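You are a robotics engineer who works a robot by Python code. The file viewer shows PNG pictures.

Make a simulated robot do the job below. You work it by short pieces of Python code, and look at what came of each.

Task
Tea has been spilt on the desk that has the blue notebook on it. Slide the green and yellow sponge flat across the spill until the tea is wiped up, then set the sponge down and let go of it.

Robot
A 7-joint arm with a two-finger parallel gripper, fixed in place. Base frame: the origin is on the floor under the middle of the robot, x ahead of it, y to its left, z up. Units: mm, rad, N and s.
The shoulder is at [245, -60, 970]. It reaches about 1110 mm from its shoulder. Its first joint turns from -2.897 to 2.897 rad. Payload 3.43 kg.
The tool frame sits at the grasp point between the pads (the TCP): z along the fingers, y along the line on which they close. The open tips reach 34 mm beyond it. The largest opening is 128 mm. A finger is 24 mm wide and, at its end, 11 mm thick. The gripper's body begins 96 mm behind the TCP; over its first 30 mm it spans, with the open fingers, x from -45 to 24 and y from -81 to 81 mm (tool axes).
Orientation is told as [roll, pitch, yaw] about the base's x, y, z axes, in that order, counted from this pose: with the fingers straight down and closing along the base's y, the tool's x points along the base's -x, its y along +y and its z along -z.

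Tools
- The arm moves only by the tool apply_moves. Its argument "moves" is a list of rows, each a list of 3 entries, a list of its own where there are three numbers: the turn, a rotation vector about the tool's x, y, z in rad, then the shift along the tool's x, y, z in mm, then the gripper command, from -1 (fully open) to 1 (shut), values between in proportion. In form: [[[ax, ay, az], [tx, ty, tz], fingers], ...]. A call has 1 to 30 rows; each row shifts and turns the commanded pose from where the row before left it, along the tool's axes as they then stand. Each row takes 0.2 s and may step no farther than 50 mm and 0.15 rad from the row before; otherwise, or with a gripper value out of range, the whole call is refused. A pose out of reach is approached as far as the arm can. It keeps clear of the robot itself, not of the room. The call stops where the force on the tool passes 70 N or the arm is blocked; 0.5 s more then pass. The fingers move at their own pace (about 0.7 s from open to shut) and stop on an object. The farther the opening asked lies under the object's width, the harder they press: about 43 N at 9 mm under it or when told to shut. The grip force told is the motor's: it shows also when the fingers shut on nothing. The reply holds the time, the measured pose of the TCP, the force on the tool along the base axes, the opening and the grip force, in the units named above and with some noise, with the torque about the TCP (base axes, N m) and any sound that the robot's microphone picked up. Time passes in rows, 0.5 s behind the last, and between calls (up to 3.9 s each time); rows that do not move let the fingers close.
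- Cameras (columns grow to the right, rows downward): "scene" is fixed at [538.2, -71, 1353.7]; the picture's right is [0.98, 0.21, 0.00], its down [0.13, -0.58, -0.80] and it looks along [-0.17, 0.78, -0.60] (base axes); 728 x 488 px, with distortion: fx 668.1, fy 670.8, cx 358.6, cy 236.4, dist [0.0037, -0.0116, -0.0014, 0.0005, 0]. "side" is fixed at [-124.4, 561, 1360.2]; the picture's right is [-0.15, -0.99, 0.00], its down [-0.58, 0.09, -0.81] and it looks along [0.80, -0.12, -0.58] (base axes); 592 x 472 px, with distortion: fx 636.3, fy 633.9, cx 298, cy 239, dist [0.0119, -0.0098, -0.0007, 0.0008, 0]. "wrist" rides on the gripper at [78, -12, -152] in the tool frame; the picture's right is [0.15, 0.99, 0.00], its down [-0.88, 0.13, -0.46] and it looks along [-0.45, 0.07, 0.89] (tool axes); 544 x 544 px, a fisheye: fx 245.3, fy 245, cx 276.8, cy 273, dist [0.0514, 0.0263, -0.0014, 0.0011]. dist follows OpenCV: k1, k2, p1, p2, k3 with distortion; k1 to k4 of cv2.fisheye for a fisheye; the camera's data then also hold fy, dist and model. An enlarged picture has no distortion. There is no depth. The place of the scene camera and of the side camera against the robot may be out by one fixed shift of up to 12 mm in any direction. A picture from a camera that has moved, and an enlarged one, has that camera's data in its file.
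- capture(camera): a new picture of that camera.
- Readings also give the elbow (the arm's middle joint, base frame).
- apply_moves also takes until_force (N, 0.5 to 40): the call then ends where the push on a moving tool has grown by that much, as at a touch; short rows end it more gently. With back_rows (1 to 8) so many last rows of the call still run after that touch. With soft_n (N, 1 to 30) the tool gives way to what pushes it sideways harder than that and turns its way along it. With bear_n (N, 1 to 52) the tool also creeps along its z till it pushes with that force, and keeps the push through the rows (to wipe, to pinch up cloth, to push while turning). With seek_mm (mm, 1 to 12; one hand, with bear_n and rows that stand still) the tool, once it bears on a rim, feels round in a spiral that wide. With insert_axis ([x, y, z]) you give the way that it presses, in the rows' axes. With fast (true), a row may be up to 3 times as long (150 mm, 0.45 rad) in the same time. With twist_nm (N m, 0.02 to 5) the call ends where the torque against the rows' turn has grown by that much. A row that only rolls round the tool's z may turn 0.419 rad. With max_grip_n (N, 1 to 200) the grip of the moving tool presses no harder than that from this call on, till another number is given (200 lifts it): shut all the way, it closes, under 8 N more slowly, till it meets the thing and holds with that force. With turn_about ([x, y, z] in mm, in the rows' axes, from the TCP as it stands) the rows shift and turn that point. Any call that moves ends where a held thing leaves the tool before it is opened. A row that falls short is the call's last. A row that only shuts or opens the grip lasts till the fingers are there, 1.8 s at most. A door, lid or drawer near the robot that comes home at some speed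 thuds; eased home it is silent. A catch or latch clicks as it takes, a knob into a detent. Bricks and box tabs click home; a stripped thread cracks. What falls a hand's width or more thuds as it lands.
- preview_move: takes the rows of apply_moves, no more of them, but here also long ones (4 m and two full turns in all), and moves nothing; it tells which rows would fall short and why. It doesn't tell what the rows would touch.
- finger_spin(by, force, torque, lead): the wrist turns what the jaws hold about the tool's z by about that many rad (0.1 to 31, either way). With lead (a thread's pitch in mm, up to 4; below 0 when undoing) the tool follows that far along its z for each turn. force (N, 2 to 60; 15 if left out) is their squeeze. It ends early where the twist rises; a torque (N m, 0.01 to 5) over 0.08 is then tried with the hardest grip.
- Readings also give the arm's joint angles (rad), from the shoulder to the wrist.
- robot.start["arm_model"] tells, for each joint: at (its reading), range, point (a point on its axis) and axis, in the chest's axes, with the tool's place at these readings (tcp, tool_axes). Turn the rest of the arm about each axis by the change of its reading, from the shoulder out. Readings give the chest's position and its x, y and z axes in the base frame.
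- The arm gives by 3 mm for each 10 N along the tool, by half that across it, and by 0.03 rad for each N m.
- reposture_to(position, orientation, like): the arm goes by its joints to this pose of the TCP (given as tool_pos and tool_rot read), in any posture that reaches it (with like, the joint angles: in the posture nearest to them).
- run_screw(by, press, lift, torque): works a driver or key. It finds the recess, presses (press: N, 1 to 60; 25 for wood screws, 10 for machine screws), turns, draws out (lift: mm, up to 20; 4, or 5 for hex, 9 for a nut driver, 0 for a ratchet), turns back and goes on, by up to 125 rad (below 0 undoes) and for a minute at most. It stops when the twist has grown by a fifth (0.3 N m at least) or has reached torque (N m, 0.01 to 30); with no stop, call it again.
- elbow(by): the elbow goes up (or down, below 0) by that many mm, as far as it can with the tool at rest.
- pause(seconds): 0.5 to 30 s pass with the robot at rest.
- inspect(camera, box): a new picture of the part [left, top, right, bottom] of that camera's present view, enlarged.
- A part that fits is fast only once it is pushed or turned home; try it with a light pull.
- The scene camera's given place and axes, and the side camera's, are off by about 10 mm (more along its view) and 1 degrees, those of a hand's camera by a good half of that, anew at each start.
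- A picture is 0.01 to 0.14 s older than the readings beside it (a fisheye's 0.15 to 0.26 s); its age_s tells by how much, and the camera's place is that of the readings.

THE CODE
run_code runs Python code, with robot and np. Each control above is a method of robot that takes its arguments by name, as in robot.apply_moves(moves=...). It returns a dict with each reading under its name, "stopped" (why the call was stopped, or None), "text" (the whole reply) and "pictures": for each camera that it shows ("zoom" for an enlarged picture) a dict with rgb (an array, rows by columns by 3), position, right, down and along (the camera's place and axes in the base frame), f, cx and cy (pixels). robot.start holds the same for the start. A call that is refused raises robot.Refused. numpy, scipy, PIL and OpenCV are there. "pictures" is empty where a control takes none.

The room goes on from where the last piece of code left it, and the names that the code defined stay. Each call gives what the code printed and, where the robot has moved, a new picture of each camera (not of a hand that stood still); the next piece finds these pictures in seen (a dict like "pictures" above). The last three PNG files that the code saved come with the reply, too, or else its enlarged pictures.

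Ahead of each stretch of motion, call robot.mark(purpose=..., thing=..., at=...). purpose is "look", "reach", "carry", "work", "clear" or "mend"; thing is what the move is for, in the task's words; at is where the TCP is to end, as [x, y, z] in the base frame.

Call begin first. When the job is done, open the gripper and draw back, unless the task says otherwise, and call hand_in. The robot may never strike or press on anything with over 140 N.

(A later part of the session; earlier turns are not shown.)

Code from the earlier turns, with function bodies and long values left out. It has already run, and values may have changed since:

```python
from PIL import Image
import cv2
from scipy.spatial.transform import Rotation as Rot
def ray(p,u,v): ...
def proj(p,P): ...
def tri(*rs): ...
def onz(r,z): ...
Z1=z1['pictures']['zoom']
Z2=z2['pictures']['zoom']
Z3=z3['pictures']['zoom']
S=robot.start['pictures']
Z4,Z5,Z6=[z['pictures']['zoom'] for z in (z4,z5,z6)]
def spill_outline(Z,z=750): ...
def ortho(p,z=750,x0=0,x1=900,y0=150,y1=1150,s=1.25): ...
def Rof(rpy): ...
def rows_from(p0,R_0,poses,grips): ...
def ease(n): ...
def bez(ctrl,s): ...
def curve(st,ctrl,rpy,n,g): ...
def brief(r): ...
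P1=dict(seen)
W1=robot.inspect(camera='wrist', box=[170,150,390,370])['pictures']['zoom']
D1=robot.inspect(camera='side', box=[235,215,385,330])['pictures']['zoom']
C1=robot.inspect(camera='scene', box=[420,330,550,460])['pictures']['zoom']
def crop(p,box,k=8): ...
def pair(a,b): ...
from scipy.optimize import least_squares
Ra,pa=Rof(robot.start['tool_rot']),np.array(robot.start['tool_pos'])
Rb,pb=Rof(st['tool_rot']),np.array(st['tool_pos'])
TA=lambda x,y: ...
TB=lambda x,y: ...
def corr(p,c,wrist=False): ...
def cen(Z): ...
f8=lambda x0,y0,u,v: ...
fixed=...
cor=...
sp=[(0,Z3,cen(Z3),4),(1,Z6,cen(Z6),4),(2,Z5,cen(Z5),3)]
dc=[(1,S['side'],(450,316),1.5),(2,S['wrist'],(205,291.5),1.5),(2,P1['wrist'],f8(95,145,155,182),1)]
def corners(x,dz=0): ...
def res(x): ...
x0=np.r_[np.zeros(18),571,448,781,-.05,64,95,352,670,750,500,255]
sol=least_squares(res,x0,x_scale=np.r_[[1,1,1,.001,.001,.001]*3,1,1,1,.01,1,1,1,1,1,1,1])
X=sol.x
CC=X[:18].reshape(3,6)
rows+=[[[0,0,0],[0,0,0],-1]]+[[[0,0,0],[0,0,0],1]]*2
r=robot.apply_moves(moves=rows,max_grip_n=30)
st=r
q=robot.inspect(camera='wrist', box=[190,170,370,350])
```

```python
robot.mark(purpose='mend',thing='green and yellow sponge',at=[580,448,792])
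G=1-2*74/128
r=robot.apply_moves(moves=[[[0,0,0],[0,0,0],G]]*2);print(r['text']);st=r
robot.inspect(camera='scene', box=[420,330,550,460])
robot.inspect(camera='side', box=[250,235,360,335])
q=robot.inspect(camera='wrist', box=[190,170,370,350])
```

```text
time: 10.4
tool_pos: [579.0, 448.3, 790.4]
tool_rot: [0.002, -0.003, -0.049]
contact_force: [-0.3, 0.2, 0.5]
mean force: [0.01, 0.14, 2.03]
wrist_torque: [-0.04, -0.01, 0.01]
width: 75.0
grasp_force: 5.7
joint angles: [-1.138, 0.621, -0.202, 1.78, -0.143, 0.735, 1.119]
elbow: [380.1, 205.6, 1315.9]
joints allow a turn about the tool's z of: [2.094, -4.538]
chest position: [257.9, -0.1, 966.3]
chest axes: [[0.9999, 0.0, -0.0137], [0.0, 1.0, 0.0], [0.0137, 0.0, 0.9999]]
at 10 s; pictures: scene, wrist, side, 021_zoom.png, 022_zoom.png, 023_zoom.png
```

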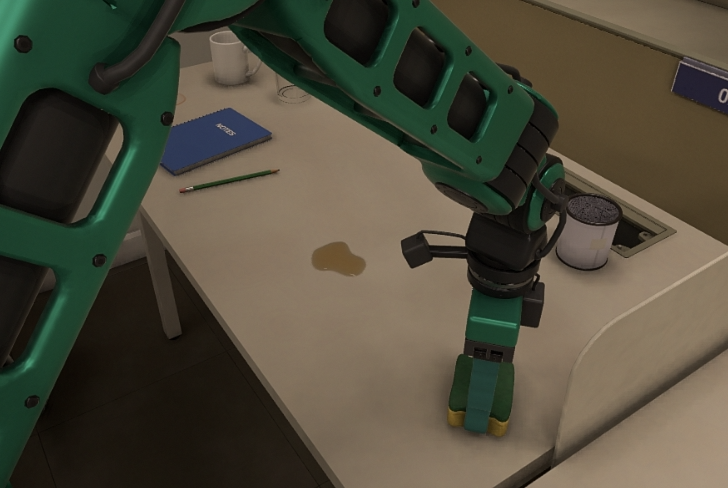

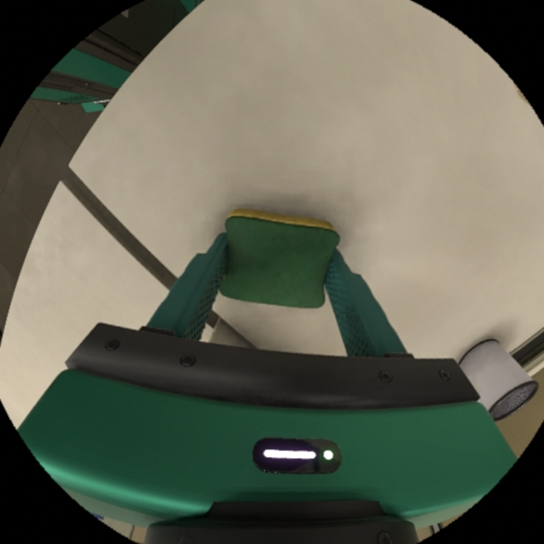

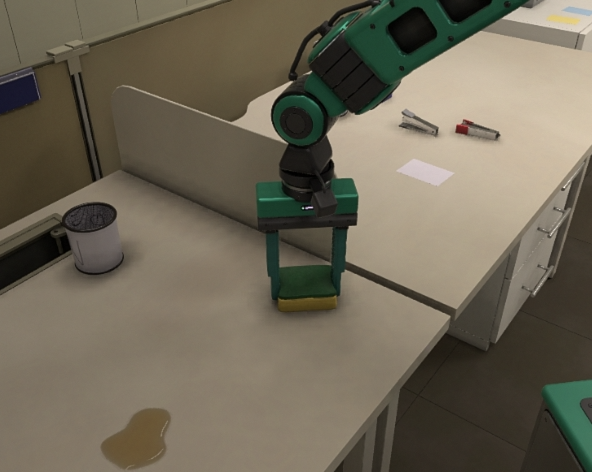

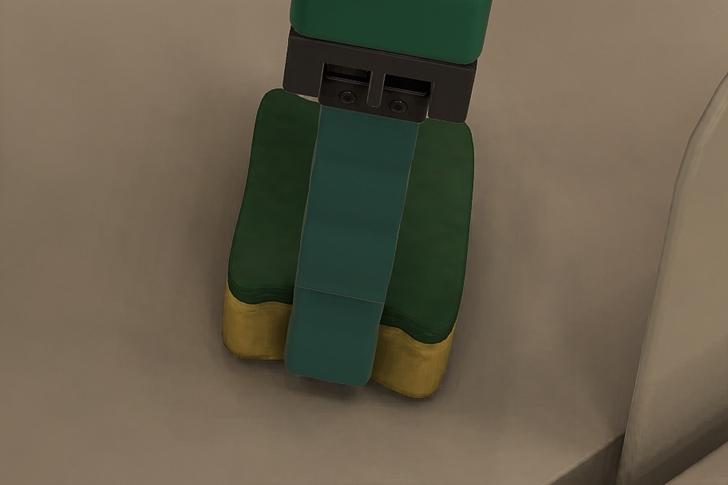

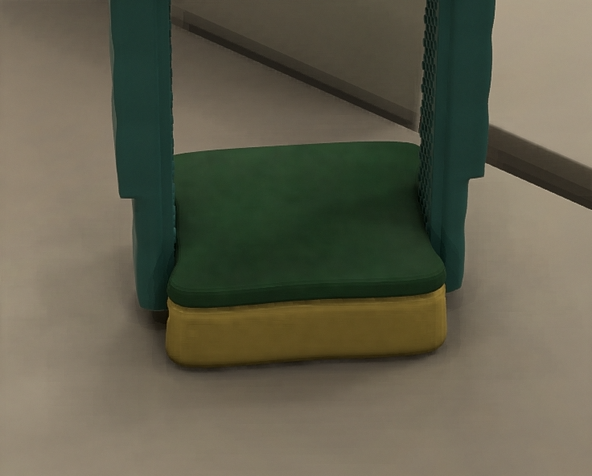

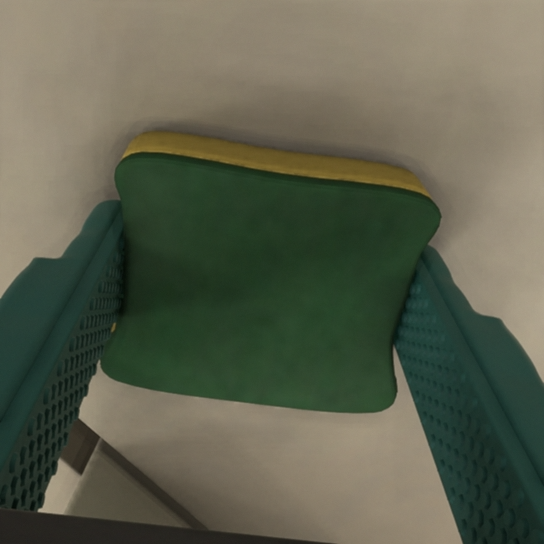

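```python
O=np.vstack([spill_outline(corr(Z,CC[i]),751) for i,Z in ((0,Z3),(1,Z6),(2,Z5))])[:,:2]
for yaw in np.arange(-1.0,0.2,0.1):
    u=np.array([np.cos(yaw),np.sin(yaw)]);n=np.array([-u[1],u[0]])
    print(round(yaw,2),np.ptp(O@n).round(1),np.ptp(O@u).round(1))
YAW=-0.7
u=np.array([np.cos(YAW),np.sin(YAW)]);n=np.array([-u[1],u[0]])
c=u*((O@u).max()+(O@u).min())/2+n*((O@n).max()+(O@n).min())/2
half=np.ptp(O@u)/2+32+13
A=c+u*half;B=c-u*half;print(c,A,B,half)
rows=curve(st,[(579,448,850),(A[0],A[1],850),(A[0],A[1],793)],[0,0,YAW],14,G)
print([round(np.linalg.norm(x[1])) for x in rows])
print(robot.preview_move(moves=rows+[[[0,0,0],[2*half/4,0,0],G]]*4)['text'])
```

```text
-1.0 73.4 85.0
-0.9 71.2 85.1
-0.8 68.7 84.8
-0.7 69.5 84.5
-0.6 71.3 85.2
-0.5 72.4 85.8
-0.4 73.2 85.4
-0.3 73.7 85.1
-0.2 73.5 84.5
-0.1 73.0 83.1
-0.0 75.9 81.0
0.1 78.6 79.3
[362.645 666.785] [429.365 610.587] [295.926 722.982] 87.2331374269125
[3, 9, 15, 20, 24, 27, 28, 28, 27, 24, 20, 15, 9, 3]
every row is in reach
at 10 s; pictures: scene, wrist, side
```

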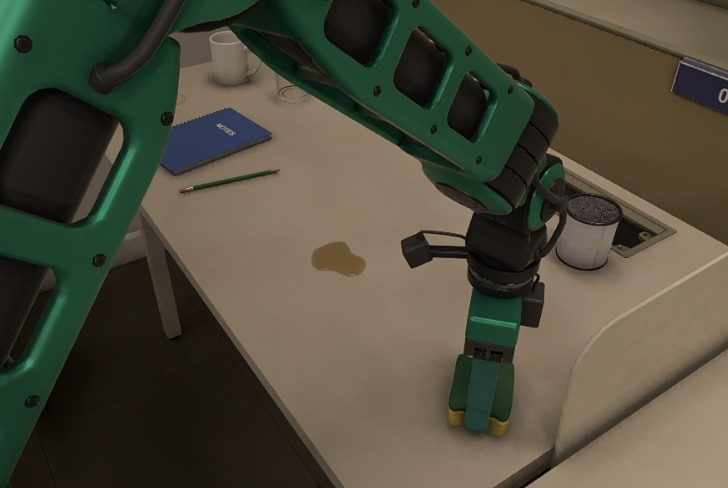

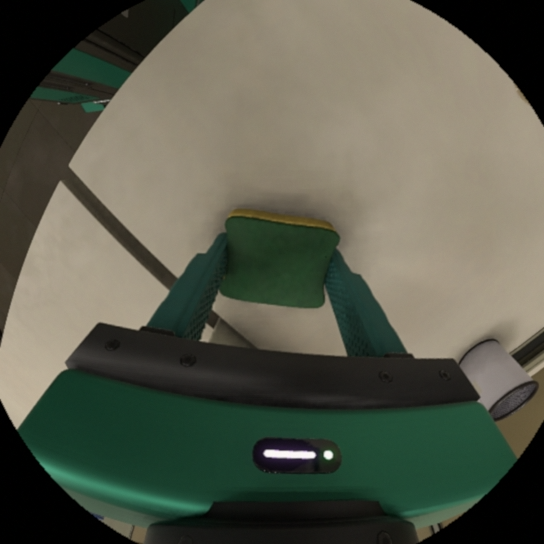

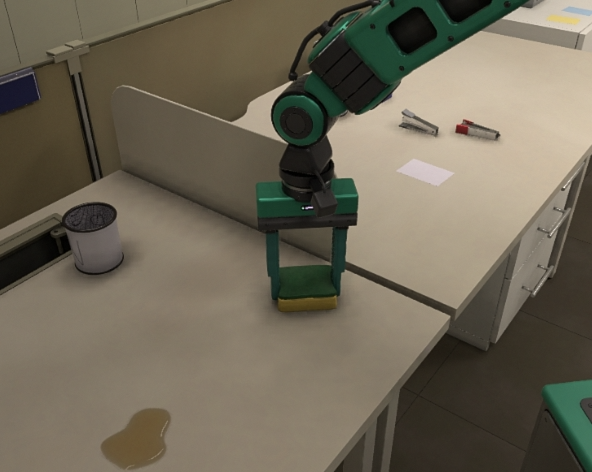

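```python
robot.mark(purpose='carry',thing='green and yellow sponge',at=[A[0],A[1],792])
rows=curve(st,[(579,448,850),(A[0],A[1],850),(A[0],A[1],791.5)],[0,0,YAW],14,G)
r=robot.apply_moves(moves=rows+[[[0,0,0],[0,0,0],G]]*2);print(r['text']);st=r
W2=robot.inspect(camera='wrist', box=[180,90,400,330])['pictures']['zoom']
D2=robot.inspect(camera='side', box=[80,330,280,472])['pictures']['zoom']
C2=robot.inspect(camera='scene', box=[290,210,460,350])['pictures']['zoom']
```

```text
time: 13.7
tool_pos: [430.7, 610.5, 793.1]
tool_rot: [-0.003, 0.004, -0.7]
contact_force: [0.5, 0.5, 0.7]
mean force: [0.24, -0.29, 1.27]
wrist_torque: [0.0, -0.03, -0.02]
width: 75.1
grasp_force: 6.3
joint angles: [-1.286, 0.777, 0.072, 1.461, 0.096, 0.899, 1.962]
elbow: [340.7, 277.4, 1267.6]
joints allow a turn about the tool's z of: [1.745, -5.76]
chest position: [257.8, -0.0, 966.3]
chest axes: [[0.9999, 0.0, -0.0137], [0.0, 1.0, 0.0], [0.0137, 0.0, 0.9999]]
at 14 s; pictures: scene, wrist, side, 028_zoom.png, 029_zoom.png, 030_zoom.png
```

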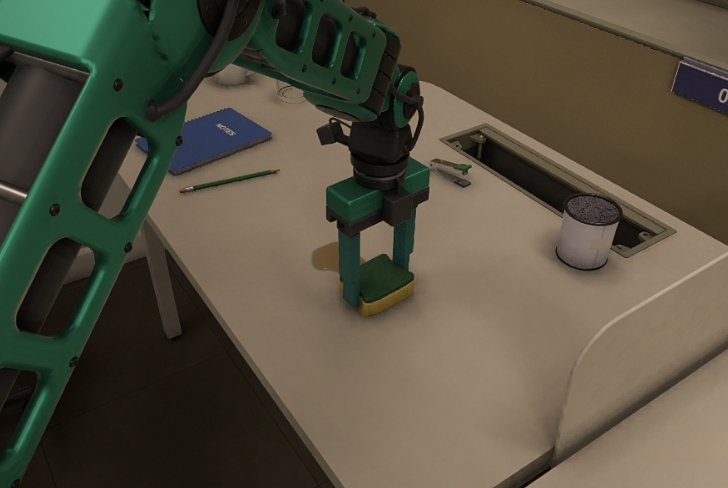

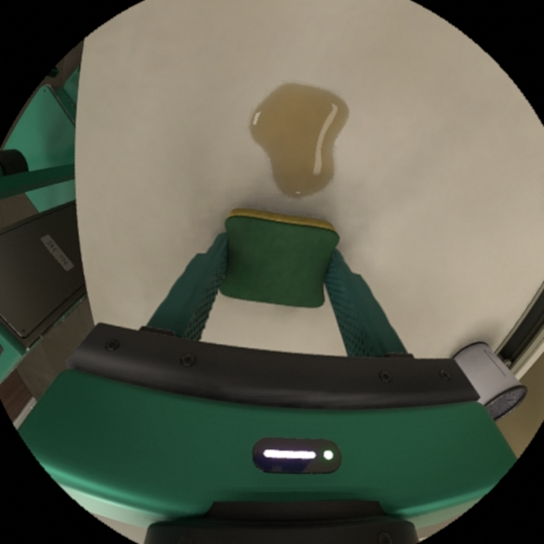

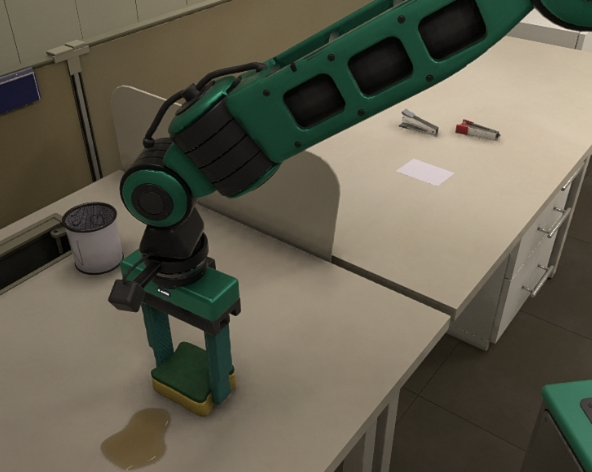

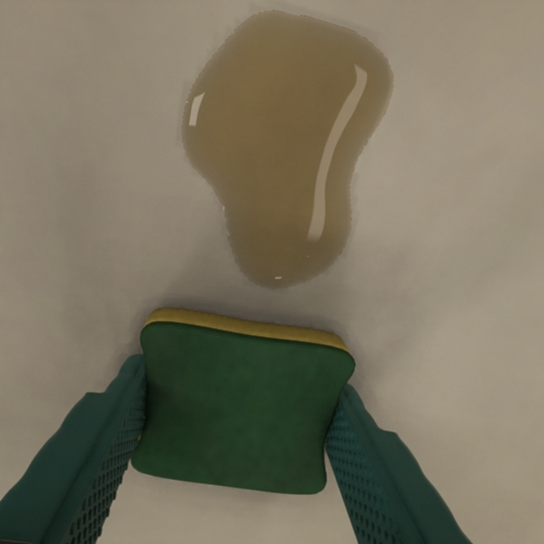

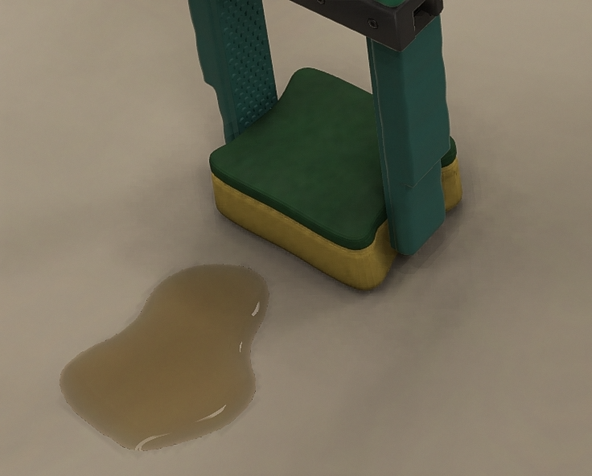

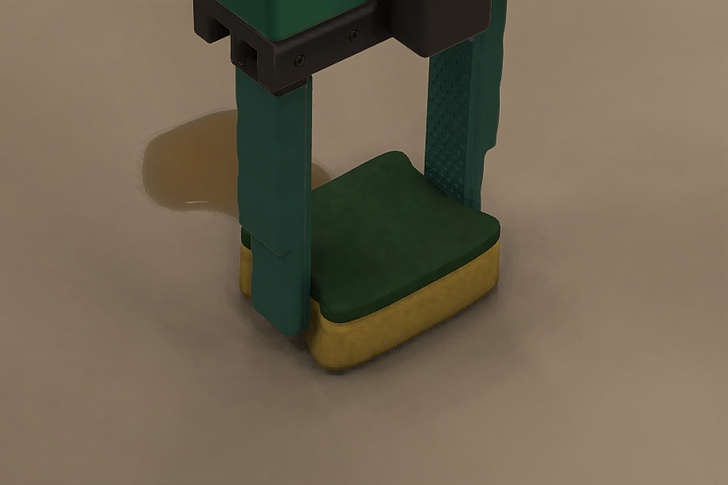

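```python
o=spill_outline(corr(W2,CC[2]),751);R=Rof(st['tool_rot']);p=np.array(st['tool_pos'])
im=W2['rgb'].astype(float);m=((im[...,2]/(im[...,0]+1)<0.72)&(im[...,0]>70)&(im[...,0]>im[...,1])).astype(np.uint8);m[298:]=0
cs,_=cv2.findContours(m,cv2.RETR_EXTERNAL,cv2.CHAIN_APPROX_NONE);cc=max(cs,key=cv2.contourArea)[::5,0]
Wc=corr(W2,CC[2]);o=np.array([onz(ray(Wc,*map(float,q)),751) for q in cc]);t=(o-p)@R
print('spill in tool axes',t.min(0),t.max(0))
print('sponge front',[((onz(ray(Wc,*q),753)-p)@R).round(1) for q in ((148,312),(348,342))])
robot.mark(purpose='work',thing='wipe the spilt tea with the sponge',at=[B[0],B[1],789])
r=robot.apply_moves(moves=[[[0,0,0],[0,0,0],G]]*4,bear_n=4);print(r['text']);st=r
D2=robot.inspect(camera='side', box=[130,330,260,430])['pictures']['zoom']
C2=robot.inspect(camera='scene', box=[320,240,430,330])['pictures']['zoom']
```

```text
spill in tool axes [ 45.409 -35.87   42.245] [130.619  34.119  42.662]
sponge front [array([ 28.7, -44. ,  40.3]), array([28.3, 41.5, 40.1])]
time: 14.9
tool_pos: [430.3, 611.8, 790.4]
tool_rot: [-0.003, 0.004, -0.7]
contact_force: [-0.2, -0.5, 2.8]
mean force: [0.0, -0.27, 1.93]
wrist_torque: [-0.01, 0.01, -0.04]
width: 75.1
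grasp_force: 7.2
joint angles: [-1.286, 0.78, 0.072, 1.461, 0.096, 0.897, 1.962]
elbow: [338.1, 276.7, 1263.7]
joints allow a turn about the tool's z of: [1.745, -5.76]
chest position: [257.8, -0.1, 966.3]
chest axes: [[0.9999, 0.0, -0.0136], [0.0, 1.0, 0.0], [0.0136, 0.0, 0.9999]]
at 15 s; pictures: scene, wrist, side, 033_zoom.png, 034_zoom.png
```

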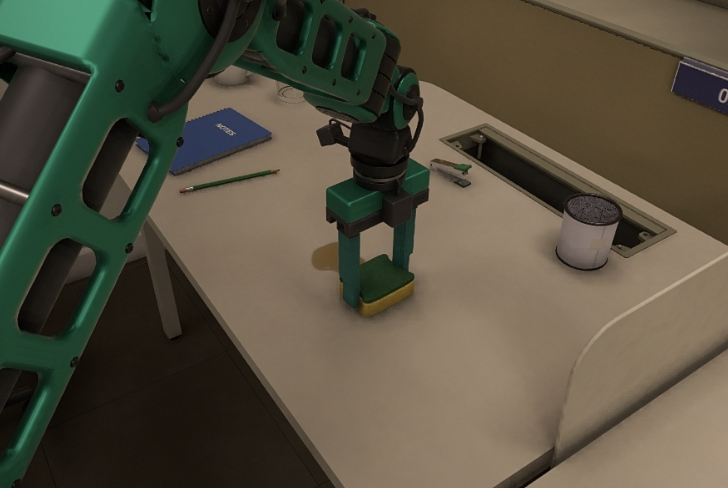

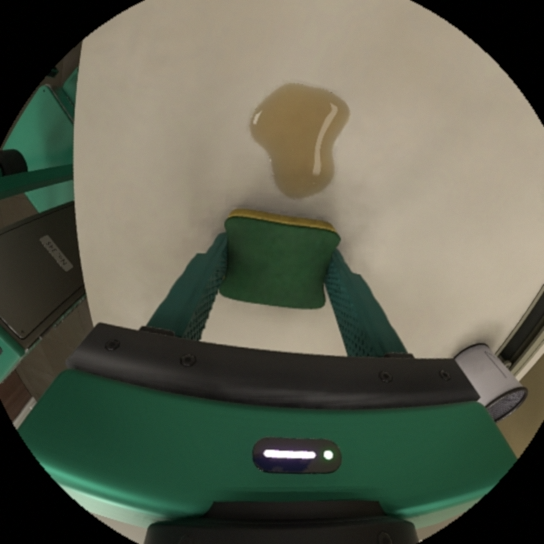

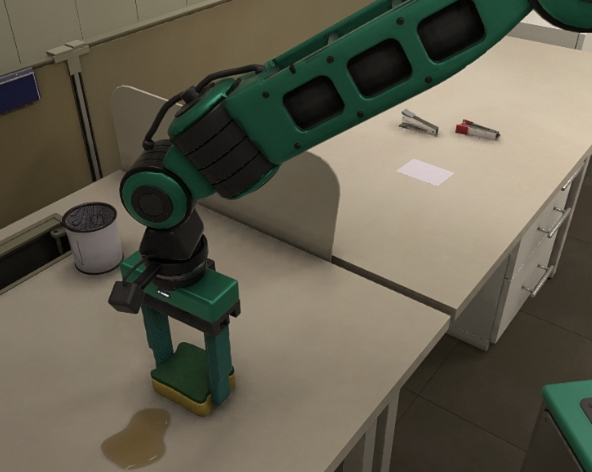

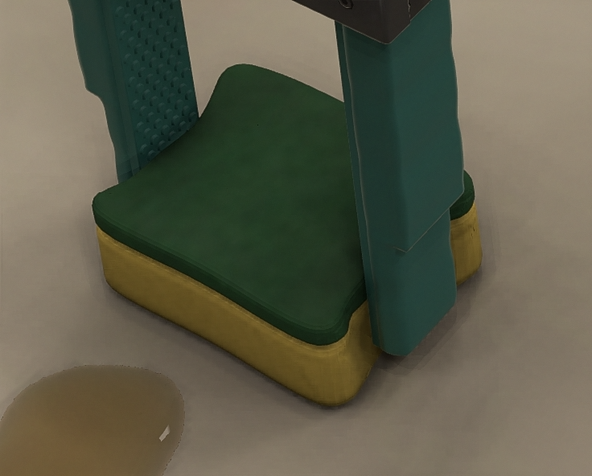

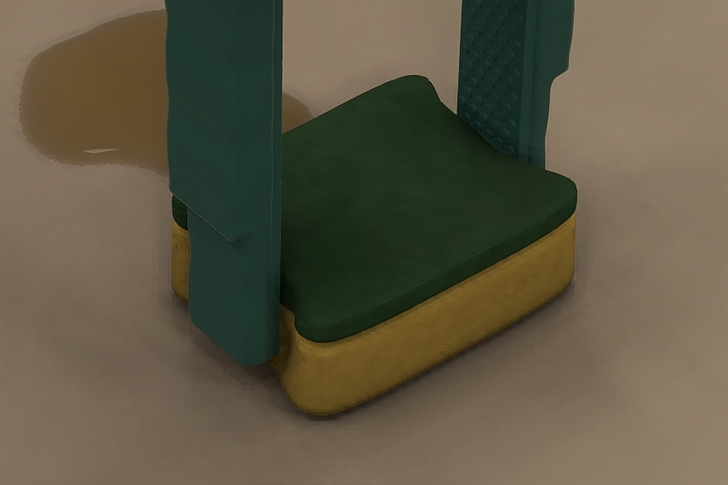

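```python
def stroke(L,n,dy=0):
    w=np.ones(n);w[0]=w[-1]=0.35;w[1]=w[-2]=0.75;w/=w.sum()
    return [[[0,0,0],[float(L*k),float(dy*k),0],G] for k in w]
r=robot.apply_moves(moves=stroke(178,19,-1.5),bear_n=4);print(r['text']);st=r
D3=robot.inspect(camera='side', box=[40,340,240,472])['pictures']['zoom']
C3=robot.inspect(camera='scene', box=[240,180,420,320])['pictures']['zoom']
W3=robot.inspect(camera='wrist', box=[180,170,380,370])['pictures']['zoom']
```

```text
time: 19.1
tool_pos: [293.9, 723.5, 788.6]
tool_rot: [-0.003, 0.002, -0.7]
contact_force: [1.0, -0.4, 3.3]
wrist_torque: [-0.05, -0.04, -0.03]
width: 75.1
grasp_force: 5.5
joint angles: [-1.501, 0.993, 0.106, 1.033, 0.225, 1.107, 2.056]
elbow: [267.9, 346.5, 1183.9]
joints allow a turn about the tool's z of: [1.92, -6.283]
chest position: [257.8, -0.1, 966.3]
chest axes: [[0.9999, 0.0, -0.0136], [0.0, 1.0, 0.0], [0.0136, 0.0, 0.9999]]
at 19 s; pictures: scene, wrist, side, 037_zoom.png, 038_zoom.png, 039_zoom.png
```

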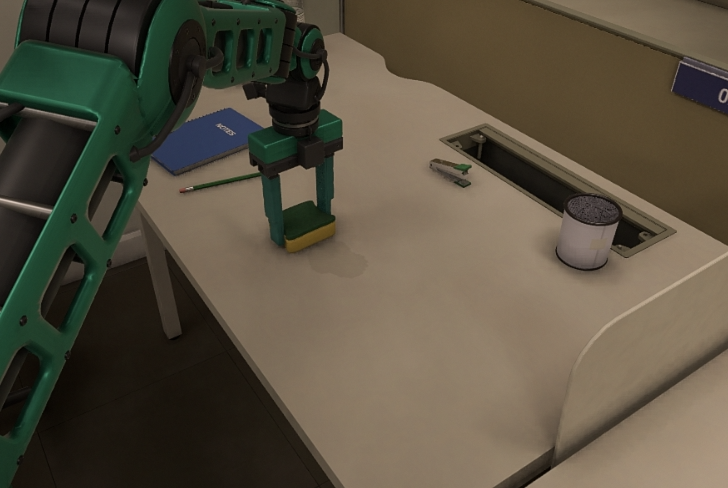

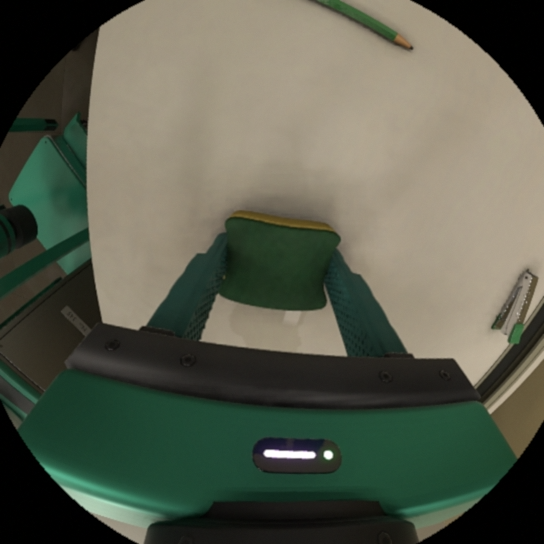

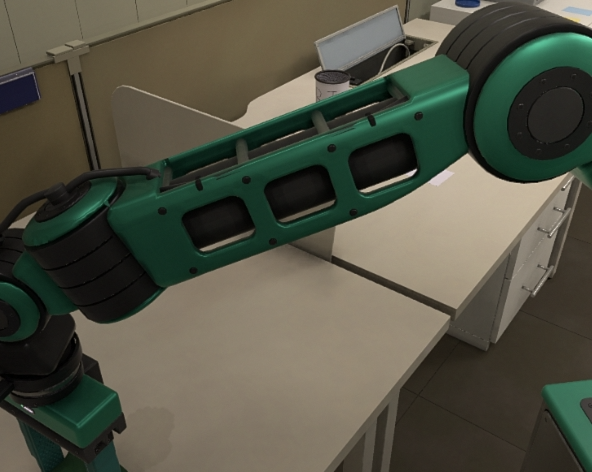

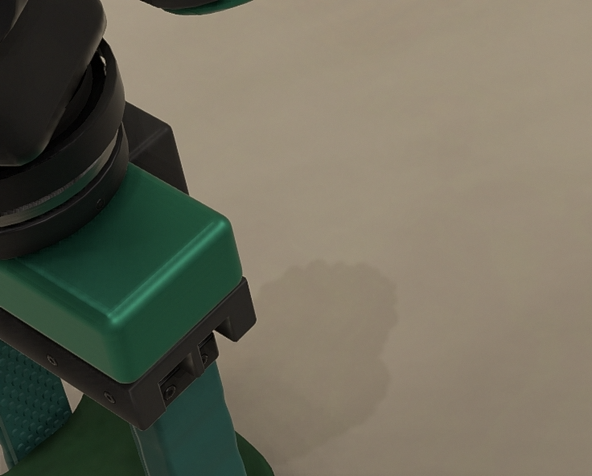

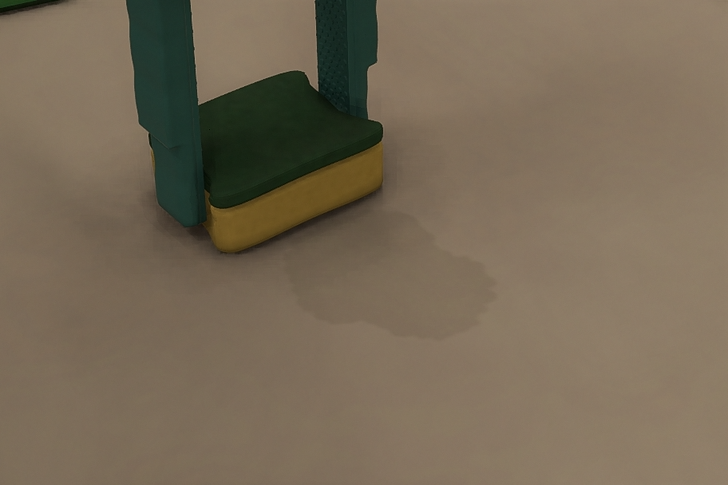

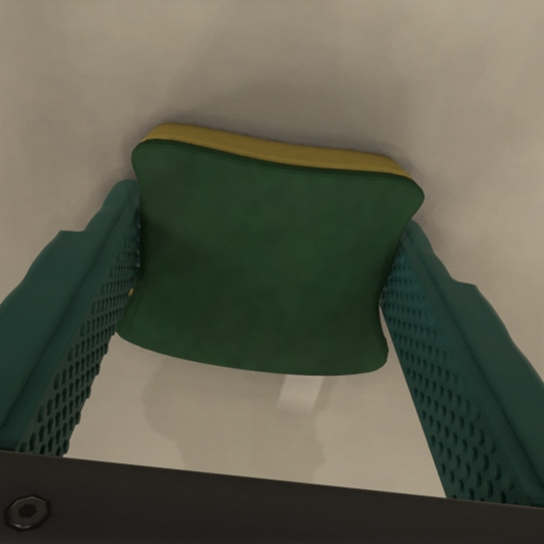

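```python
robot.mark(purpose='work',thing='wipe the spilt tea with the sponge',at=[436,603,789])
r=robot.apply_moves(moves=stroke(-186,21),bear_n=4);print(r['text']);st=r
D3=robot.inspect(camera='side', box=[40,340,240,472])['pictures']['zoom']
C3=robot.inspect(camera='scene', box=[240,180,420,320])['pictures']['zoom']
W3=robot.inspect(camera='wrist', box=[170,20,430,280])['pictures']['zoom']
```

```text
time: 23.6
tool_pos: [435.0, 604.4, 788.5]
tool_rot: [-0.001, 0.008, -0.697]
contact_force: [-2.4, 0.8, 3.7]
wrist_torque: [0.0, 0.04, 0.02]
width: 75.1
grasp_force: 6.3
joint angles: [-1.248, 0.775, 0.126, 1.48, 0.147, 0.88, 1.922]
elbow: [347.9, 272.8, 1269.0]
joints allow a turn about the tool's z of: [1.745, -5.76]
chest position: [257.8, -0.1, 966.3]
chest axes: [[0.9999, 0.0, -0.0136], [0.0, 1.0, 0.0], [0.0136, 0.0, 0.9999]]
at 24 s; pictures: scene, wrist, side, 042_zoom.png, 043_zoom.png, 044_zoom.png
```

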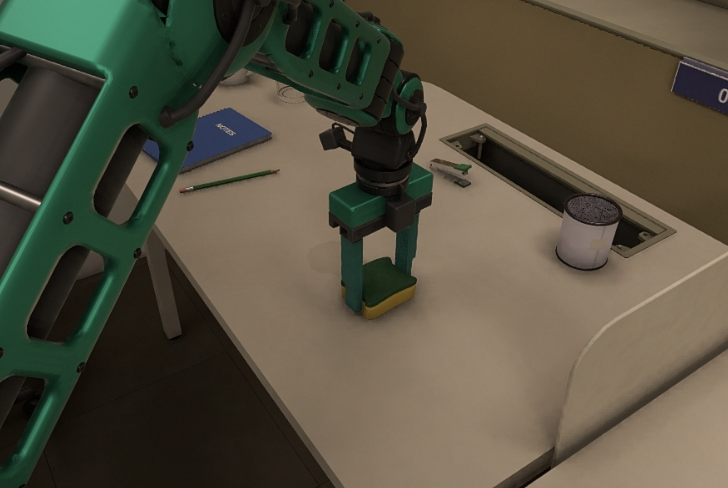

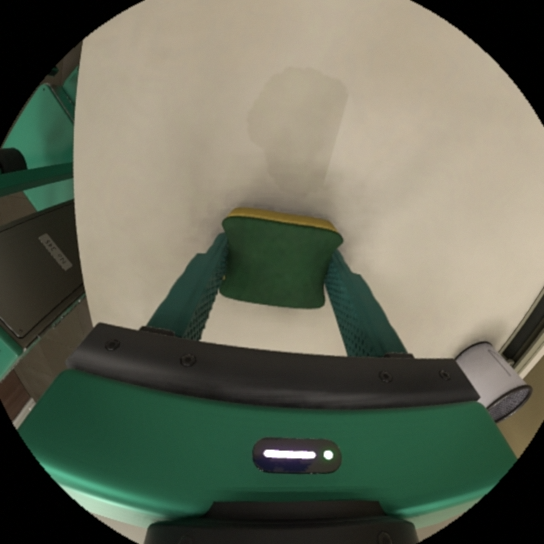

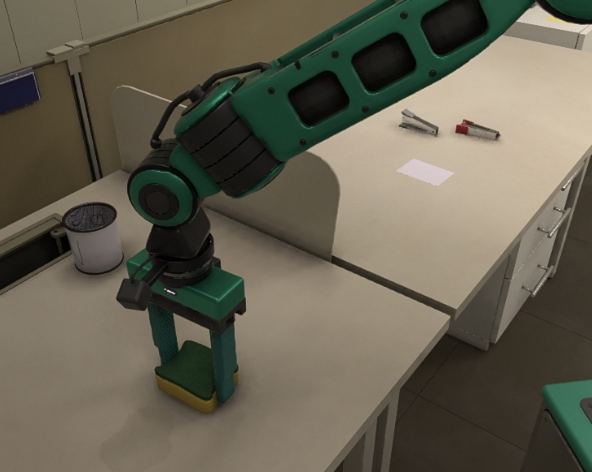

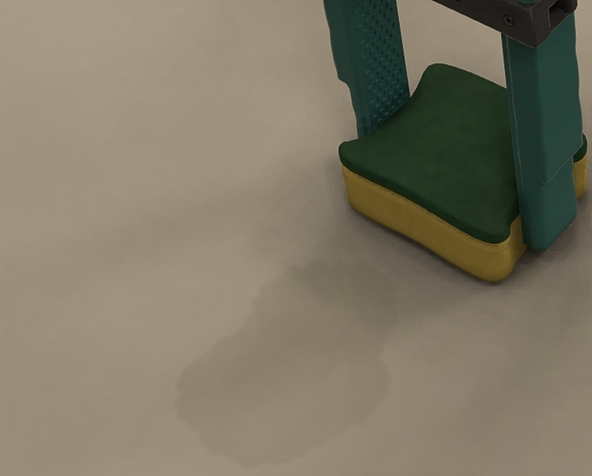

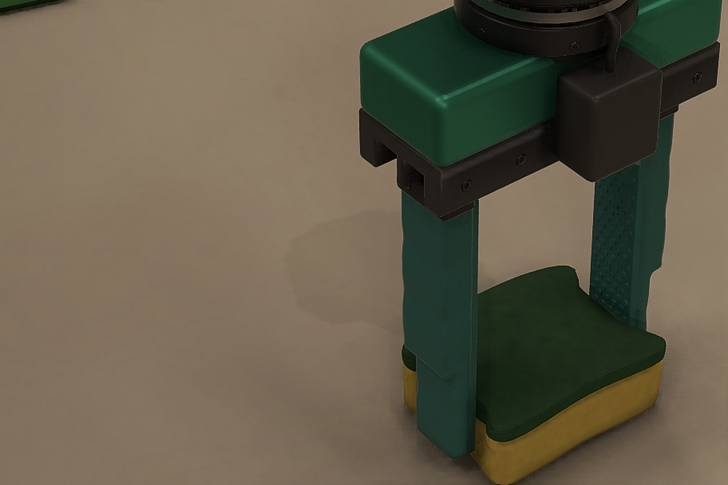

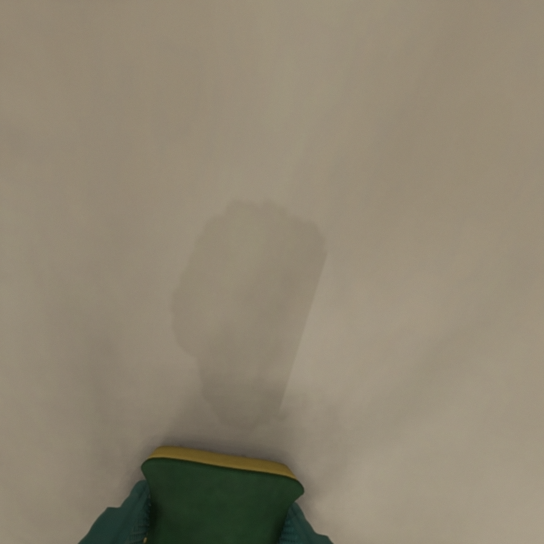

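```python
import os,glob
print(sorted(os.listdir('.')))
def load(n): return np.array(Image.open(n).convert('RGB')).astype(float)
try:
    a,b=load('037_zoom.png'),load('042_zoom.png');c_,d_=load('038_zoom.png'),load('043_zoom.png')
    def m(im,x,y,k=5): return im[y-k:y+k,x-k:x+k].mean((0,1))
    for nm,im in (('side1',a),('side2',b)):
        print(nm,[(m(im,*i)/m(im,*o)).round(3) for i,o in (((375,375),(400,385)),((360,408),(378,425)),((320,432),(332,455)))])
    for nm,im in (('scene1',c_),('scene2',d_)):
        print(nm,[(m(im,*i)/m(im,*o)).round(3) for i,o in (((330,312),(325,335)),((310,295),(288,305)),((375,315),(370,338)))])
    def st_(im):
        g=cv2.GaussianBlur(im,(0,0),1.5);med=np.median(g[380:470,400:500],axis=(0,1));return np.clip((g/med-0.8)/0.3*255,0,255).astype(np.uint8)
    Image.fromarray(np.hstack([st_(a),st_(b)])).save('cmp.png')
except Exception as e: print(e)
g=cv2.GaussianBlur(W3['rgb'].astype(float),(0,0),1.2);med=np.median(g[200:400,330:420],axis=(0,1))
Image.fromarray(np.clip((g/med-0.82)/0.28*255,0,255).astype(np.uint8)).save('w3.png')
```

```text
['.link', '.mark', '.new', '.shown', 'a.png', 'b.png', 'c.png', 'd.png', 'now.json', 'o1.png', 'o2.png', 'o3.png', 'pics', 'printed.txt', 'w.png']
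[Errno 2] No such file or directory: '037_zoom.png'
at 24 s; pictures: w3.png
```

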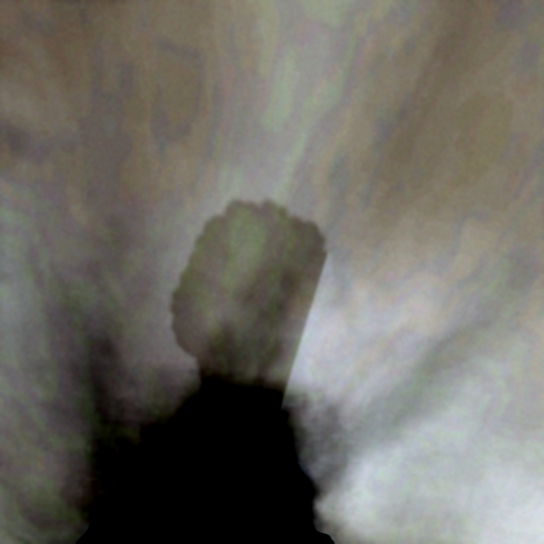

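```python
print(sorted(os.listdir('pics'))[-14:])
a,b=load('pics/037_zoom.png'),load('pics/042_zoom.png');c_,d_=load('pics/038_zoom.png'),load('pics/043_zoom.png')
def m(im,x,y,k=5): return im[y-k:y+k,x-k:x+k].mean((0,1))
for nm,im in (('side1',a),('side2',b)):
    print(nm,[(m(im,*i)/m(im,*o)).round(3) for i,o in (((375,375),(400,385)),((360,408),(378,425)),((320,432),(332,455)))])
for nm,im in (('scene1',c_),('scene2',d_)):
    print(nm,[(m(im,*i)/m(im,*o)).round(3) for i,o in (((330,312),(325,335)),((310,295),(288,305)),((375,315),(370,338)))])
def st_(im):
    g=cv2.GaussianBlur(im,(0,0),1.5);med=np.median(g[380:470,400:500],axis=(0,1));return np.clip((g/med-0.8)/0.3*255,0,255).astype(np.uint8)
Image.fromarray(np.hstack([st_(a),st_(b)])).save('cmp.png')
```

```text
['040_wrist.json', '040_wrist.png', '042_zoom.json', '042_zoom.png', '043_zoom.json', '043_zoom.png', '044_zoom.json', '044_zoom.png', '045_scene.json', '045_scene.png', '045_side.json', '045_side.png', '045_wrist.json', '045_wrist.png']
side1 [array([0.964, 0.962, 0.952]), array([0.961, 0.952, 0.949]), array([0.962, 0.96 , 0.945])]
side2 [array([0.962, 0.956, 0.95 ]), array([0.971, 0.962, 0.957]), array([0.97 , 0.964, 0.953])]
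scene1 [array([0.941, 0.937, 0.923]), array([0.942, 0.943, 0.929]), array([0.929, 0.92 , 0.915])]
scene2 [array([0.964, 0.96 , 0.952]), array([0.957, 0.958, 0.941]), array([0.972, 0.96 , 0.965])]
at 24 s; pictures: cmp.png
```

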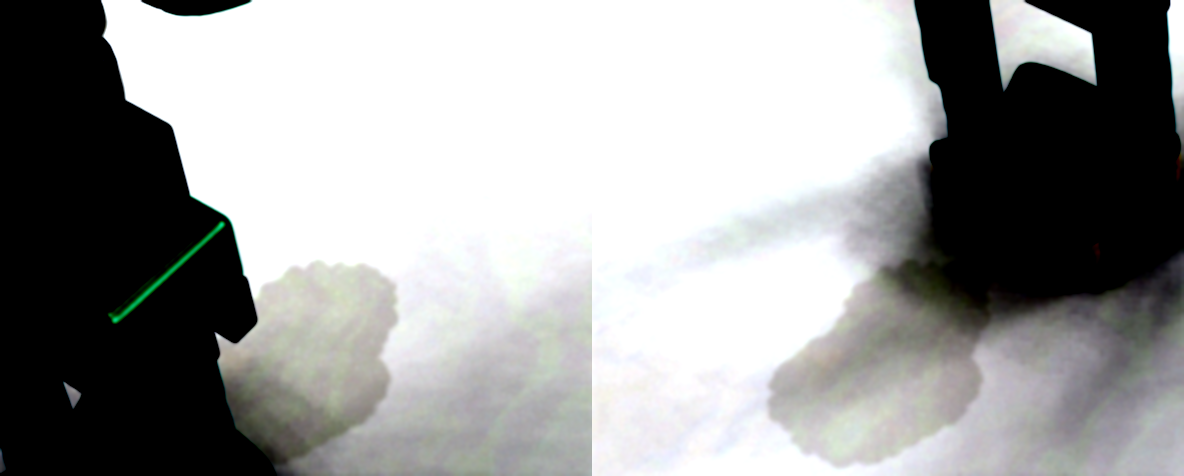

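```python
def step(im,pts,ctr):
    out=[]
    for (x,y) in pts:
        d=np.array([x,y],float)-ctr;d/=np.linalg.norm(d);t=np.array([-d[1],d[0]])
        s=np.arange(-20,21);prof=np.zeros((41,3))
        for k in range(-5,6):
            P=np.array([x,y])+s[:,None]*d+k*t
            prof+=cv2.remap(im.astype(np.float32),P[:,0:1].astype(np.float32),P[:,1:2].astype(np.float32),cv2.INTER_LINEAR)[:,0]
        L=np.log(prof);best=None
        for e in range(-6,7):
            k=(np.abs(s-e)>3)&(np.abs(s-e)<14)
            M=np.stack([np.ones(41),s,(s<e)],1)[k]
            co=np.linalg.lstsq(M,L[k],rcond=None)[0][2]
            if best is None or co.sum()<best.sum(): best=co
        out.append(best)
    return np.array(out)
ps=[(320,262),(360,265),(392,282),(395,310),(388,375),(380,400),(360,422),(335,438),(270,287)]
for im in (a,b):
    o=step(im,ps,np.array([320,350.]));print('side',o.mean(1).round(3),np.median(o,0))
ps=[(298,305),(315,318),(335,322),(360,320),(288,270),(385,328)]
for im in (c_,d_):
    o=step(im,ps,np.array([360,265.]));print('scene',o.mean(1).round(3),np.median(o,0))
```

```text
side [-0.064 -0.061 -0.057 -0.061 -0.055 -0.072 -0.075 -0.06  -0.069] [-0.054 -0.06  -0.074]
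side [-0.058 -0.058 -0.051 -0.044 -0.052 -0.055 -0.051 -0.051 -0.054] [-0.046 -0.049 -0.06 ]
scene [-0.068 -0.079 -0.076 -0.075 -0.058 -0.034] [-0.062 -0.07  -0.082]
scene [-0.056 -0.07  -0.056 -0.074 -0.049 -0.035] [-0.053 -0.052 -0.065]
at 24 s; pictures: none, as the robot has not moved
```

```python
r=robot.pause(seconds=4);print(r['text']);st=r
e1=robot.inspect(camera='side', box=[40,340,240,472])['pictures']['zoom']['rgb'].astype(float)
e2=robot.inspect(camera='scene', box=[240,180,420,320])['pictures']['zoom']['rgb'].astype(float)
PS=[(320,262),(360,265),(392,282),(395,310),(388,375),(380,400),(360,422),(335,438),(270,287)]
o=step(e1,PS,np.array([320,350.]));print('side',o.mean(1).round(3),np.median(o,0))
o=step(e2,ps,np.array([360,265.]));print('scene',o.mean(1).round(3),np.median(o,0))
```

```text
time: 27.6
tool_pos: [435.1, 604.2, 788.5]
tool_rot: [-0.001, 0.008, -0.697]
contact_force: [-2.0, 1.3, 3.6]
mean force: [-1.53, 0.95, 3.71]
wrist_torque: [0.04, 0.05, -0.02]
width: 75.1
grasp_force: 6.2
joint angles: [-1.248, 0.775, 0.124, 1.48, 0.148, 0.88, 1.922]
elbow: [347.9, 272.8, 1269.0]
chest position: [257.8, -0.1, 966.3]
chest axes: [[0.9999, 0.0, -0.0136], [0.0, 1.0, 0.0], [0.0136, 0.0, 0.9999]]
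side [-0.047 -0.058 -0.032 -0.032 -0.042 -0.042 -0.041 -0.036 -0.043] [-0.033 -0.041 -0.048]
scene [-0.038 -0.043 -0.04  -0.055 -0.039 -0.017] [-0.036 -0.036 -0.05 ]
at 28 s; pictures: scene, wrist, side, 047_zoom.png, 048_zoom.png
```

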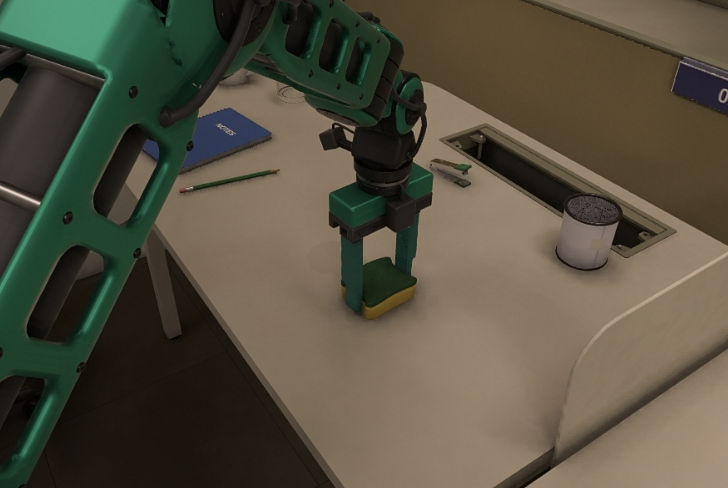

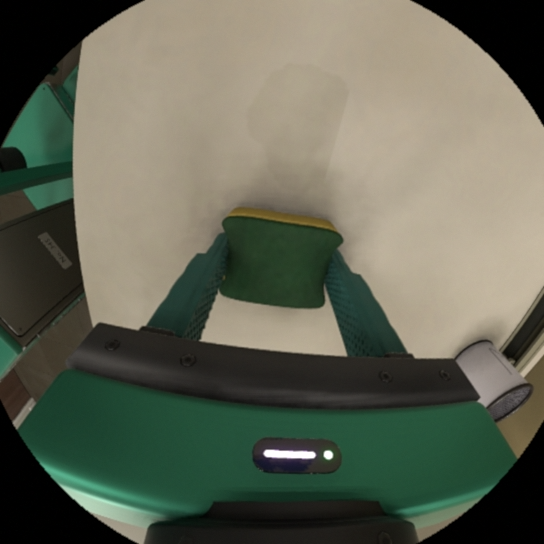

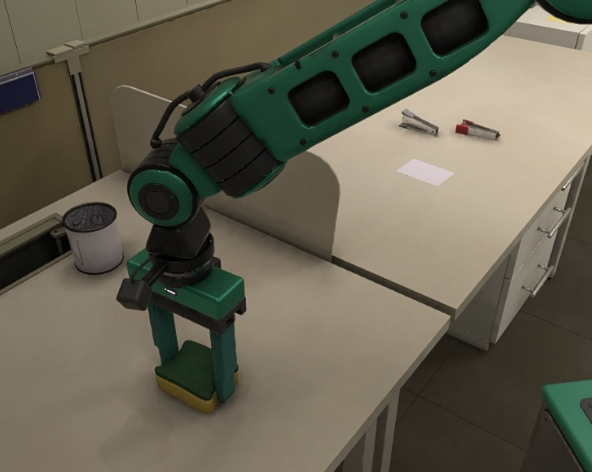

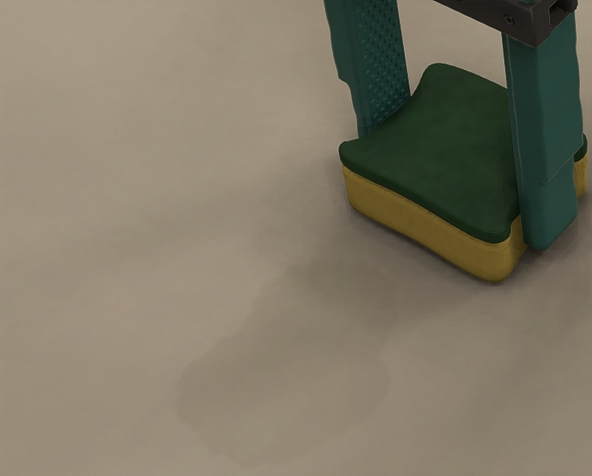

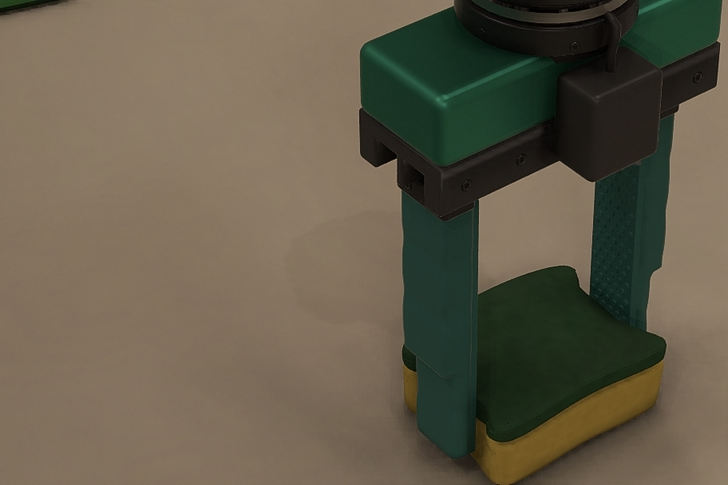

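```python
robot.mark(purpose='carry',thing='green and yellow sponge',at=[578,449,791])
p=st['tool_pos']
rows=curve(st,[(p[0],p[1],850),(578,449,850),(578,449,790.5)],[0,0,-0.052],14,G)
r=robot.apply_moves(moves=rows+[[[0,0,0],[0,0,0],G]]*2);print(r['text']);st=r
robot.inspect(camera='side', box=[250,235,360,335])
q=robot.inspect(camera='scene', box=[250,190,450,340])
```

```text
time: 30.9
tool_pos: [577.2, 447.1, 792.4]
tool_rot: [-0.008, -0.003, -0.054]
contact_force: [0.4, 0.4, 0.6]
mean force: [0.35, 0.57, 1.74]
wrist_torque: [0.02, 0.02, 0.01]
width: 75.1
grasp_force: 6.1
joint angles: [-1.096, 0.614, -0.126, 1.784, -0.072, 0.742, 1.096]
elbow: [385.9, 201.1, 1318.2]
joints allow a turn about the tool's z of: [2.094, -4.538]
chest position: [257.9, -0.1, 966.3]
chest axes: [[0.9999, 0.0, -0.0137], [0.0, 1.0, 0.0], [0.0137, 0.0, 0.9999]]
at 31 s; pictures: scene, wrist, side, 051_zoom.png, 052_zoom.png
```

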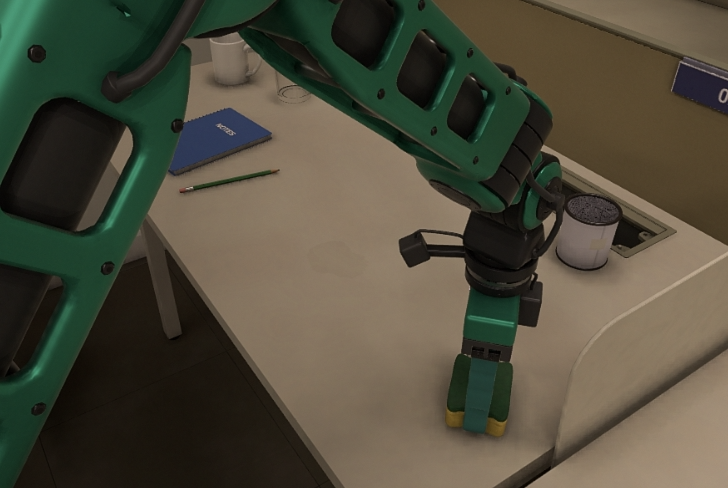

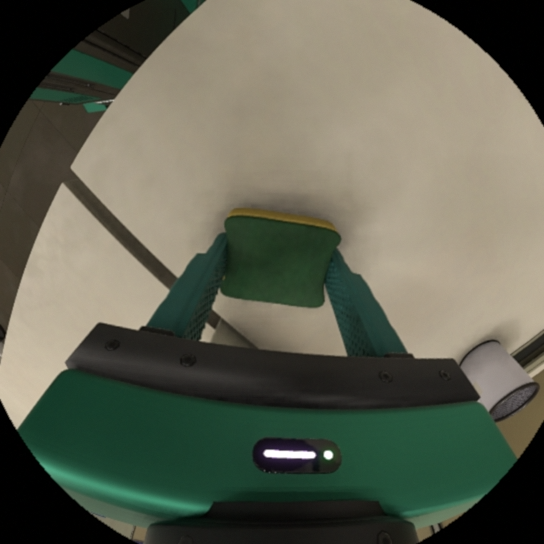

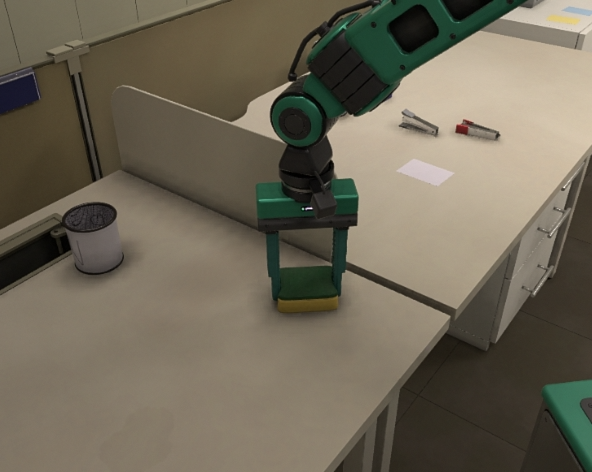

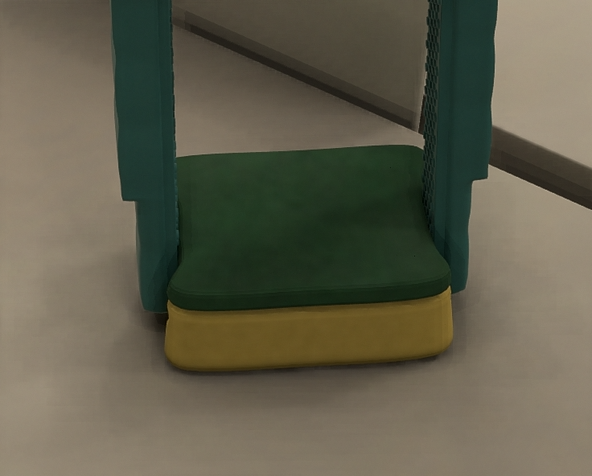

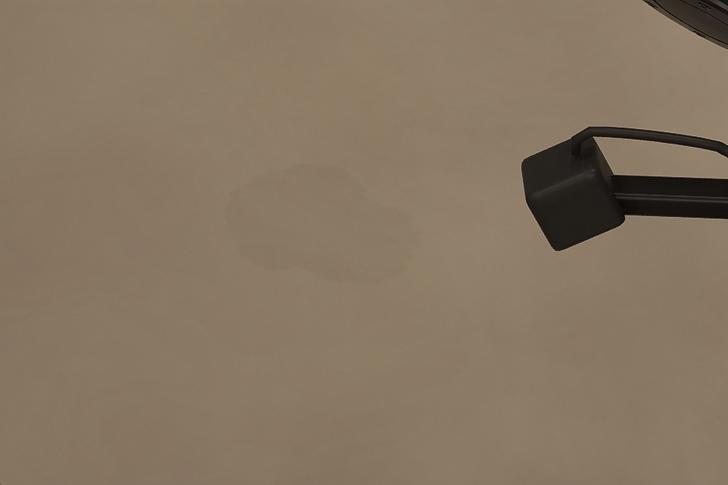

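```python
robot.mark(purpose='clear',thing='green and yellow sponge',at=[535,440,950])
p=st['tool_pos']
rows=[[[0,0,0],[0,0,0],-1]]*2+curve(st,[(p[0],p[1],900),(535,440,950)],[0,0,-0.052],8,-1)
r=robot.apply_moves(moves=rows);print(r['text']);st=r
robot.inspect(camera='side', box=[250,235,360,335])
robot.inspect(camera='side', box=[40,340,240,472])
q=robot.inspect(camera='scene', box=[220,170,450,340])
```

```text
time: 33.9
tool_pos: [536.2, 440.0, 949.0]
tool_rot: [-0.001, -0.006, -0.055]
contact_force: [-1.0, -0.7, 0.0]
wrist_torque: [-0.06, 0.0, 0.0]
width: 128.2
grasp_force: 0.1
joint angles: [-1.154, 0.37, -0.115, 1.745, -0.049, 1.019, 1.143]
elbow: [330.6, 122.6, 1377.5]
joints allow a turn about the tool's z of: [2.443, -4.538]
chest position: [257.8, -0.1, 966.3]
chest axes: [[0.9999, 0.0, -0.0136], [0.0, 1.0, 0.0], [0.0136, 0.0, 0.9999]]
at 34 s; pictures: scene, wrist, side, 055_zoom.png, 056_zoom.png, 057_zoom.png
```

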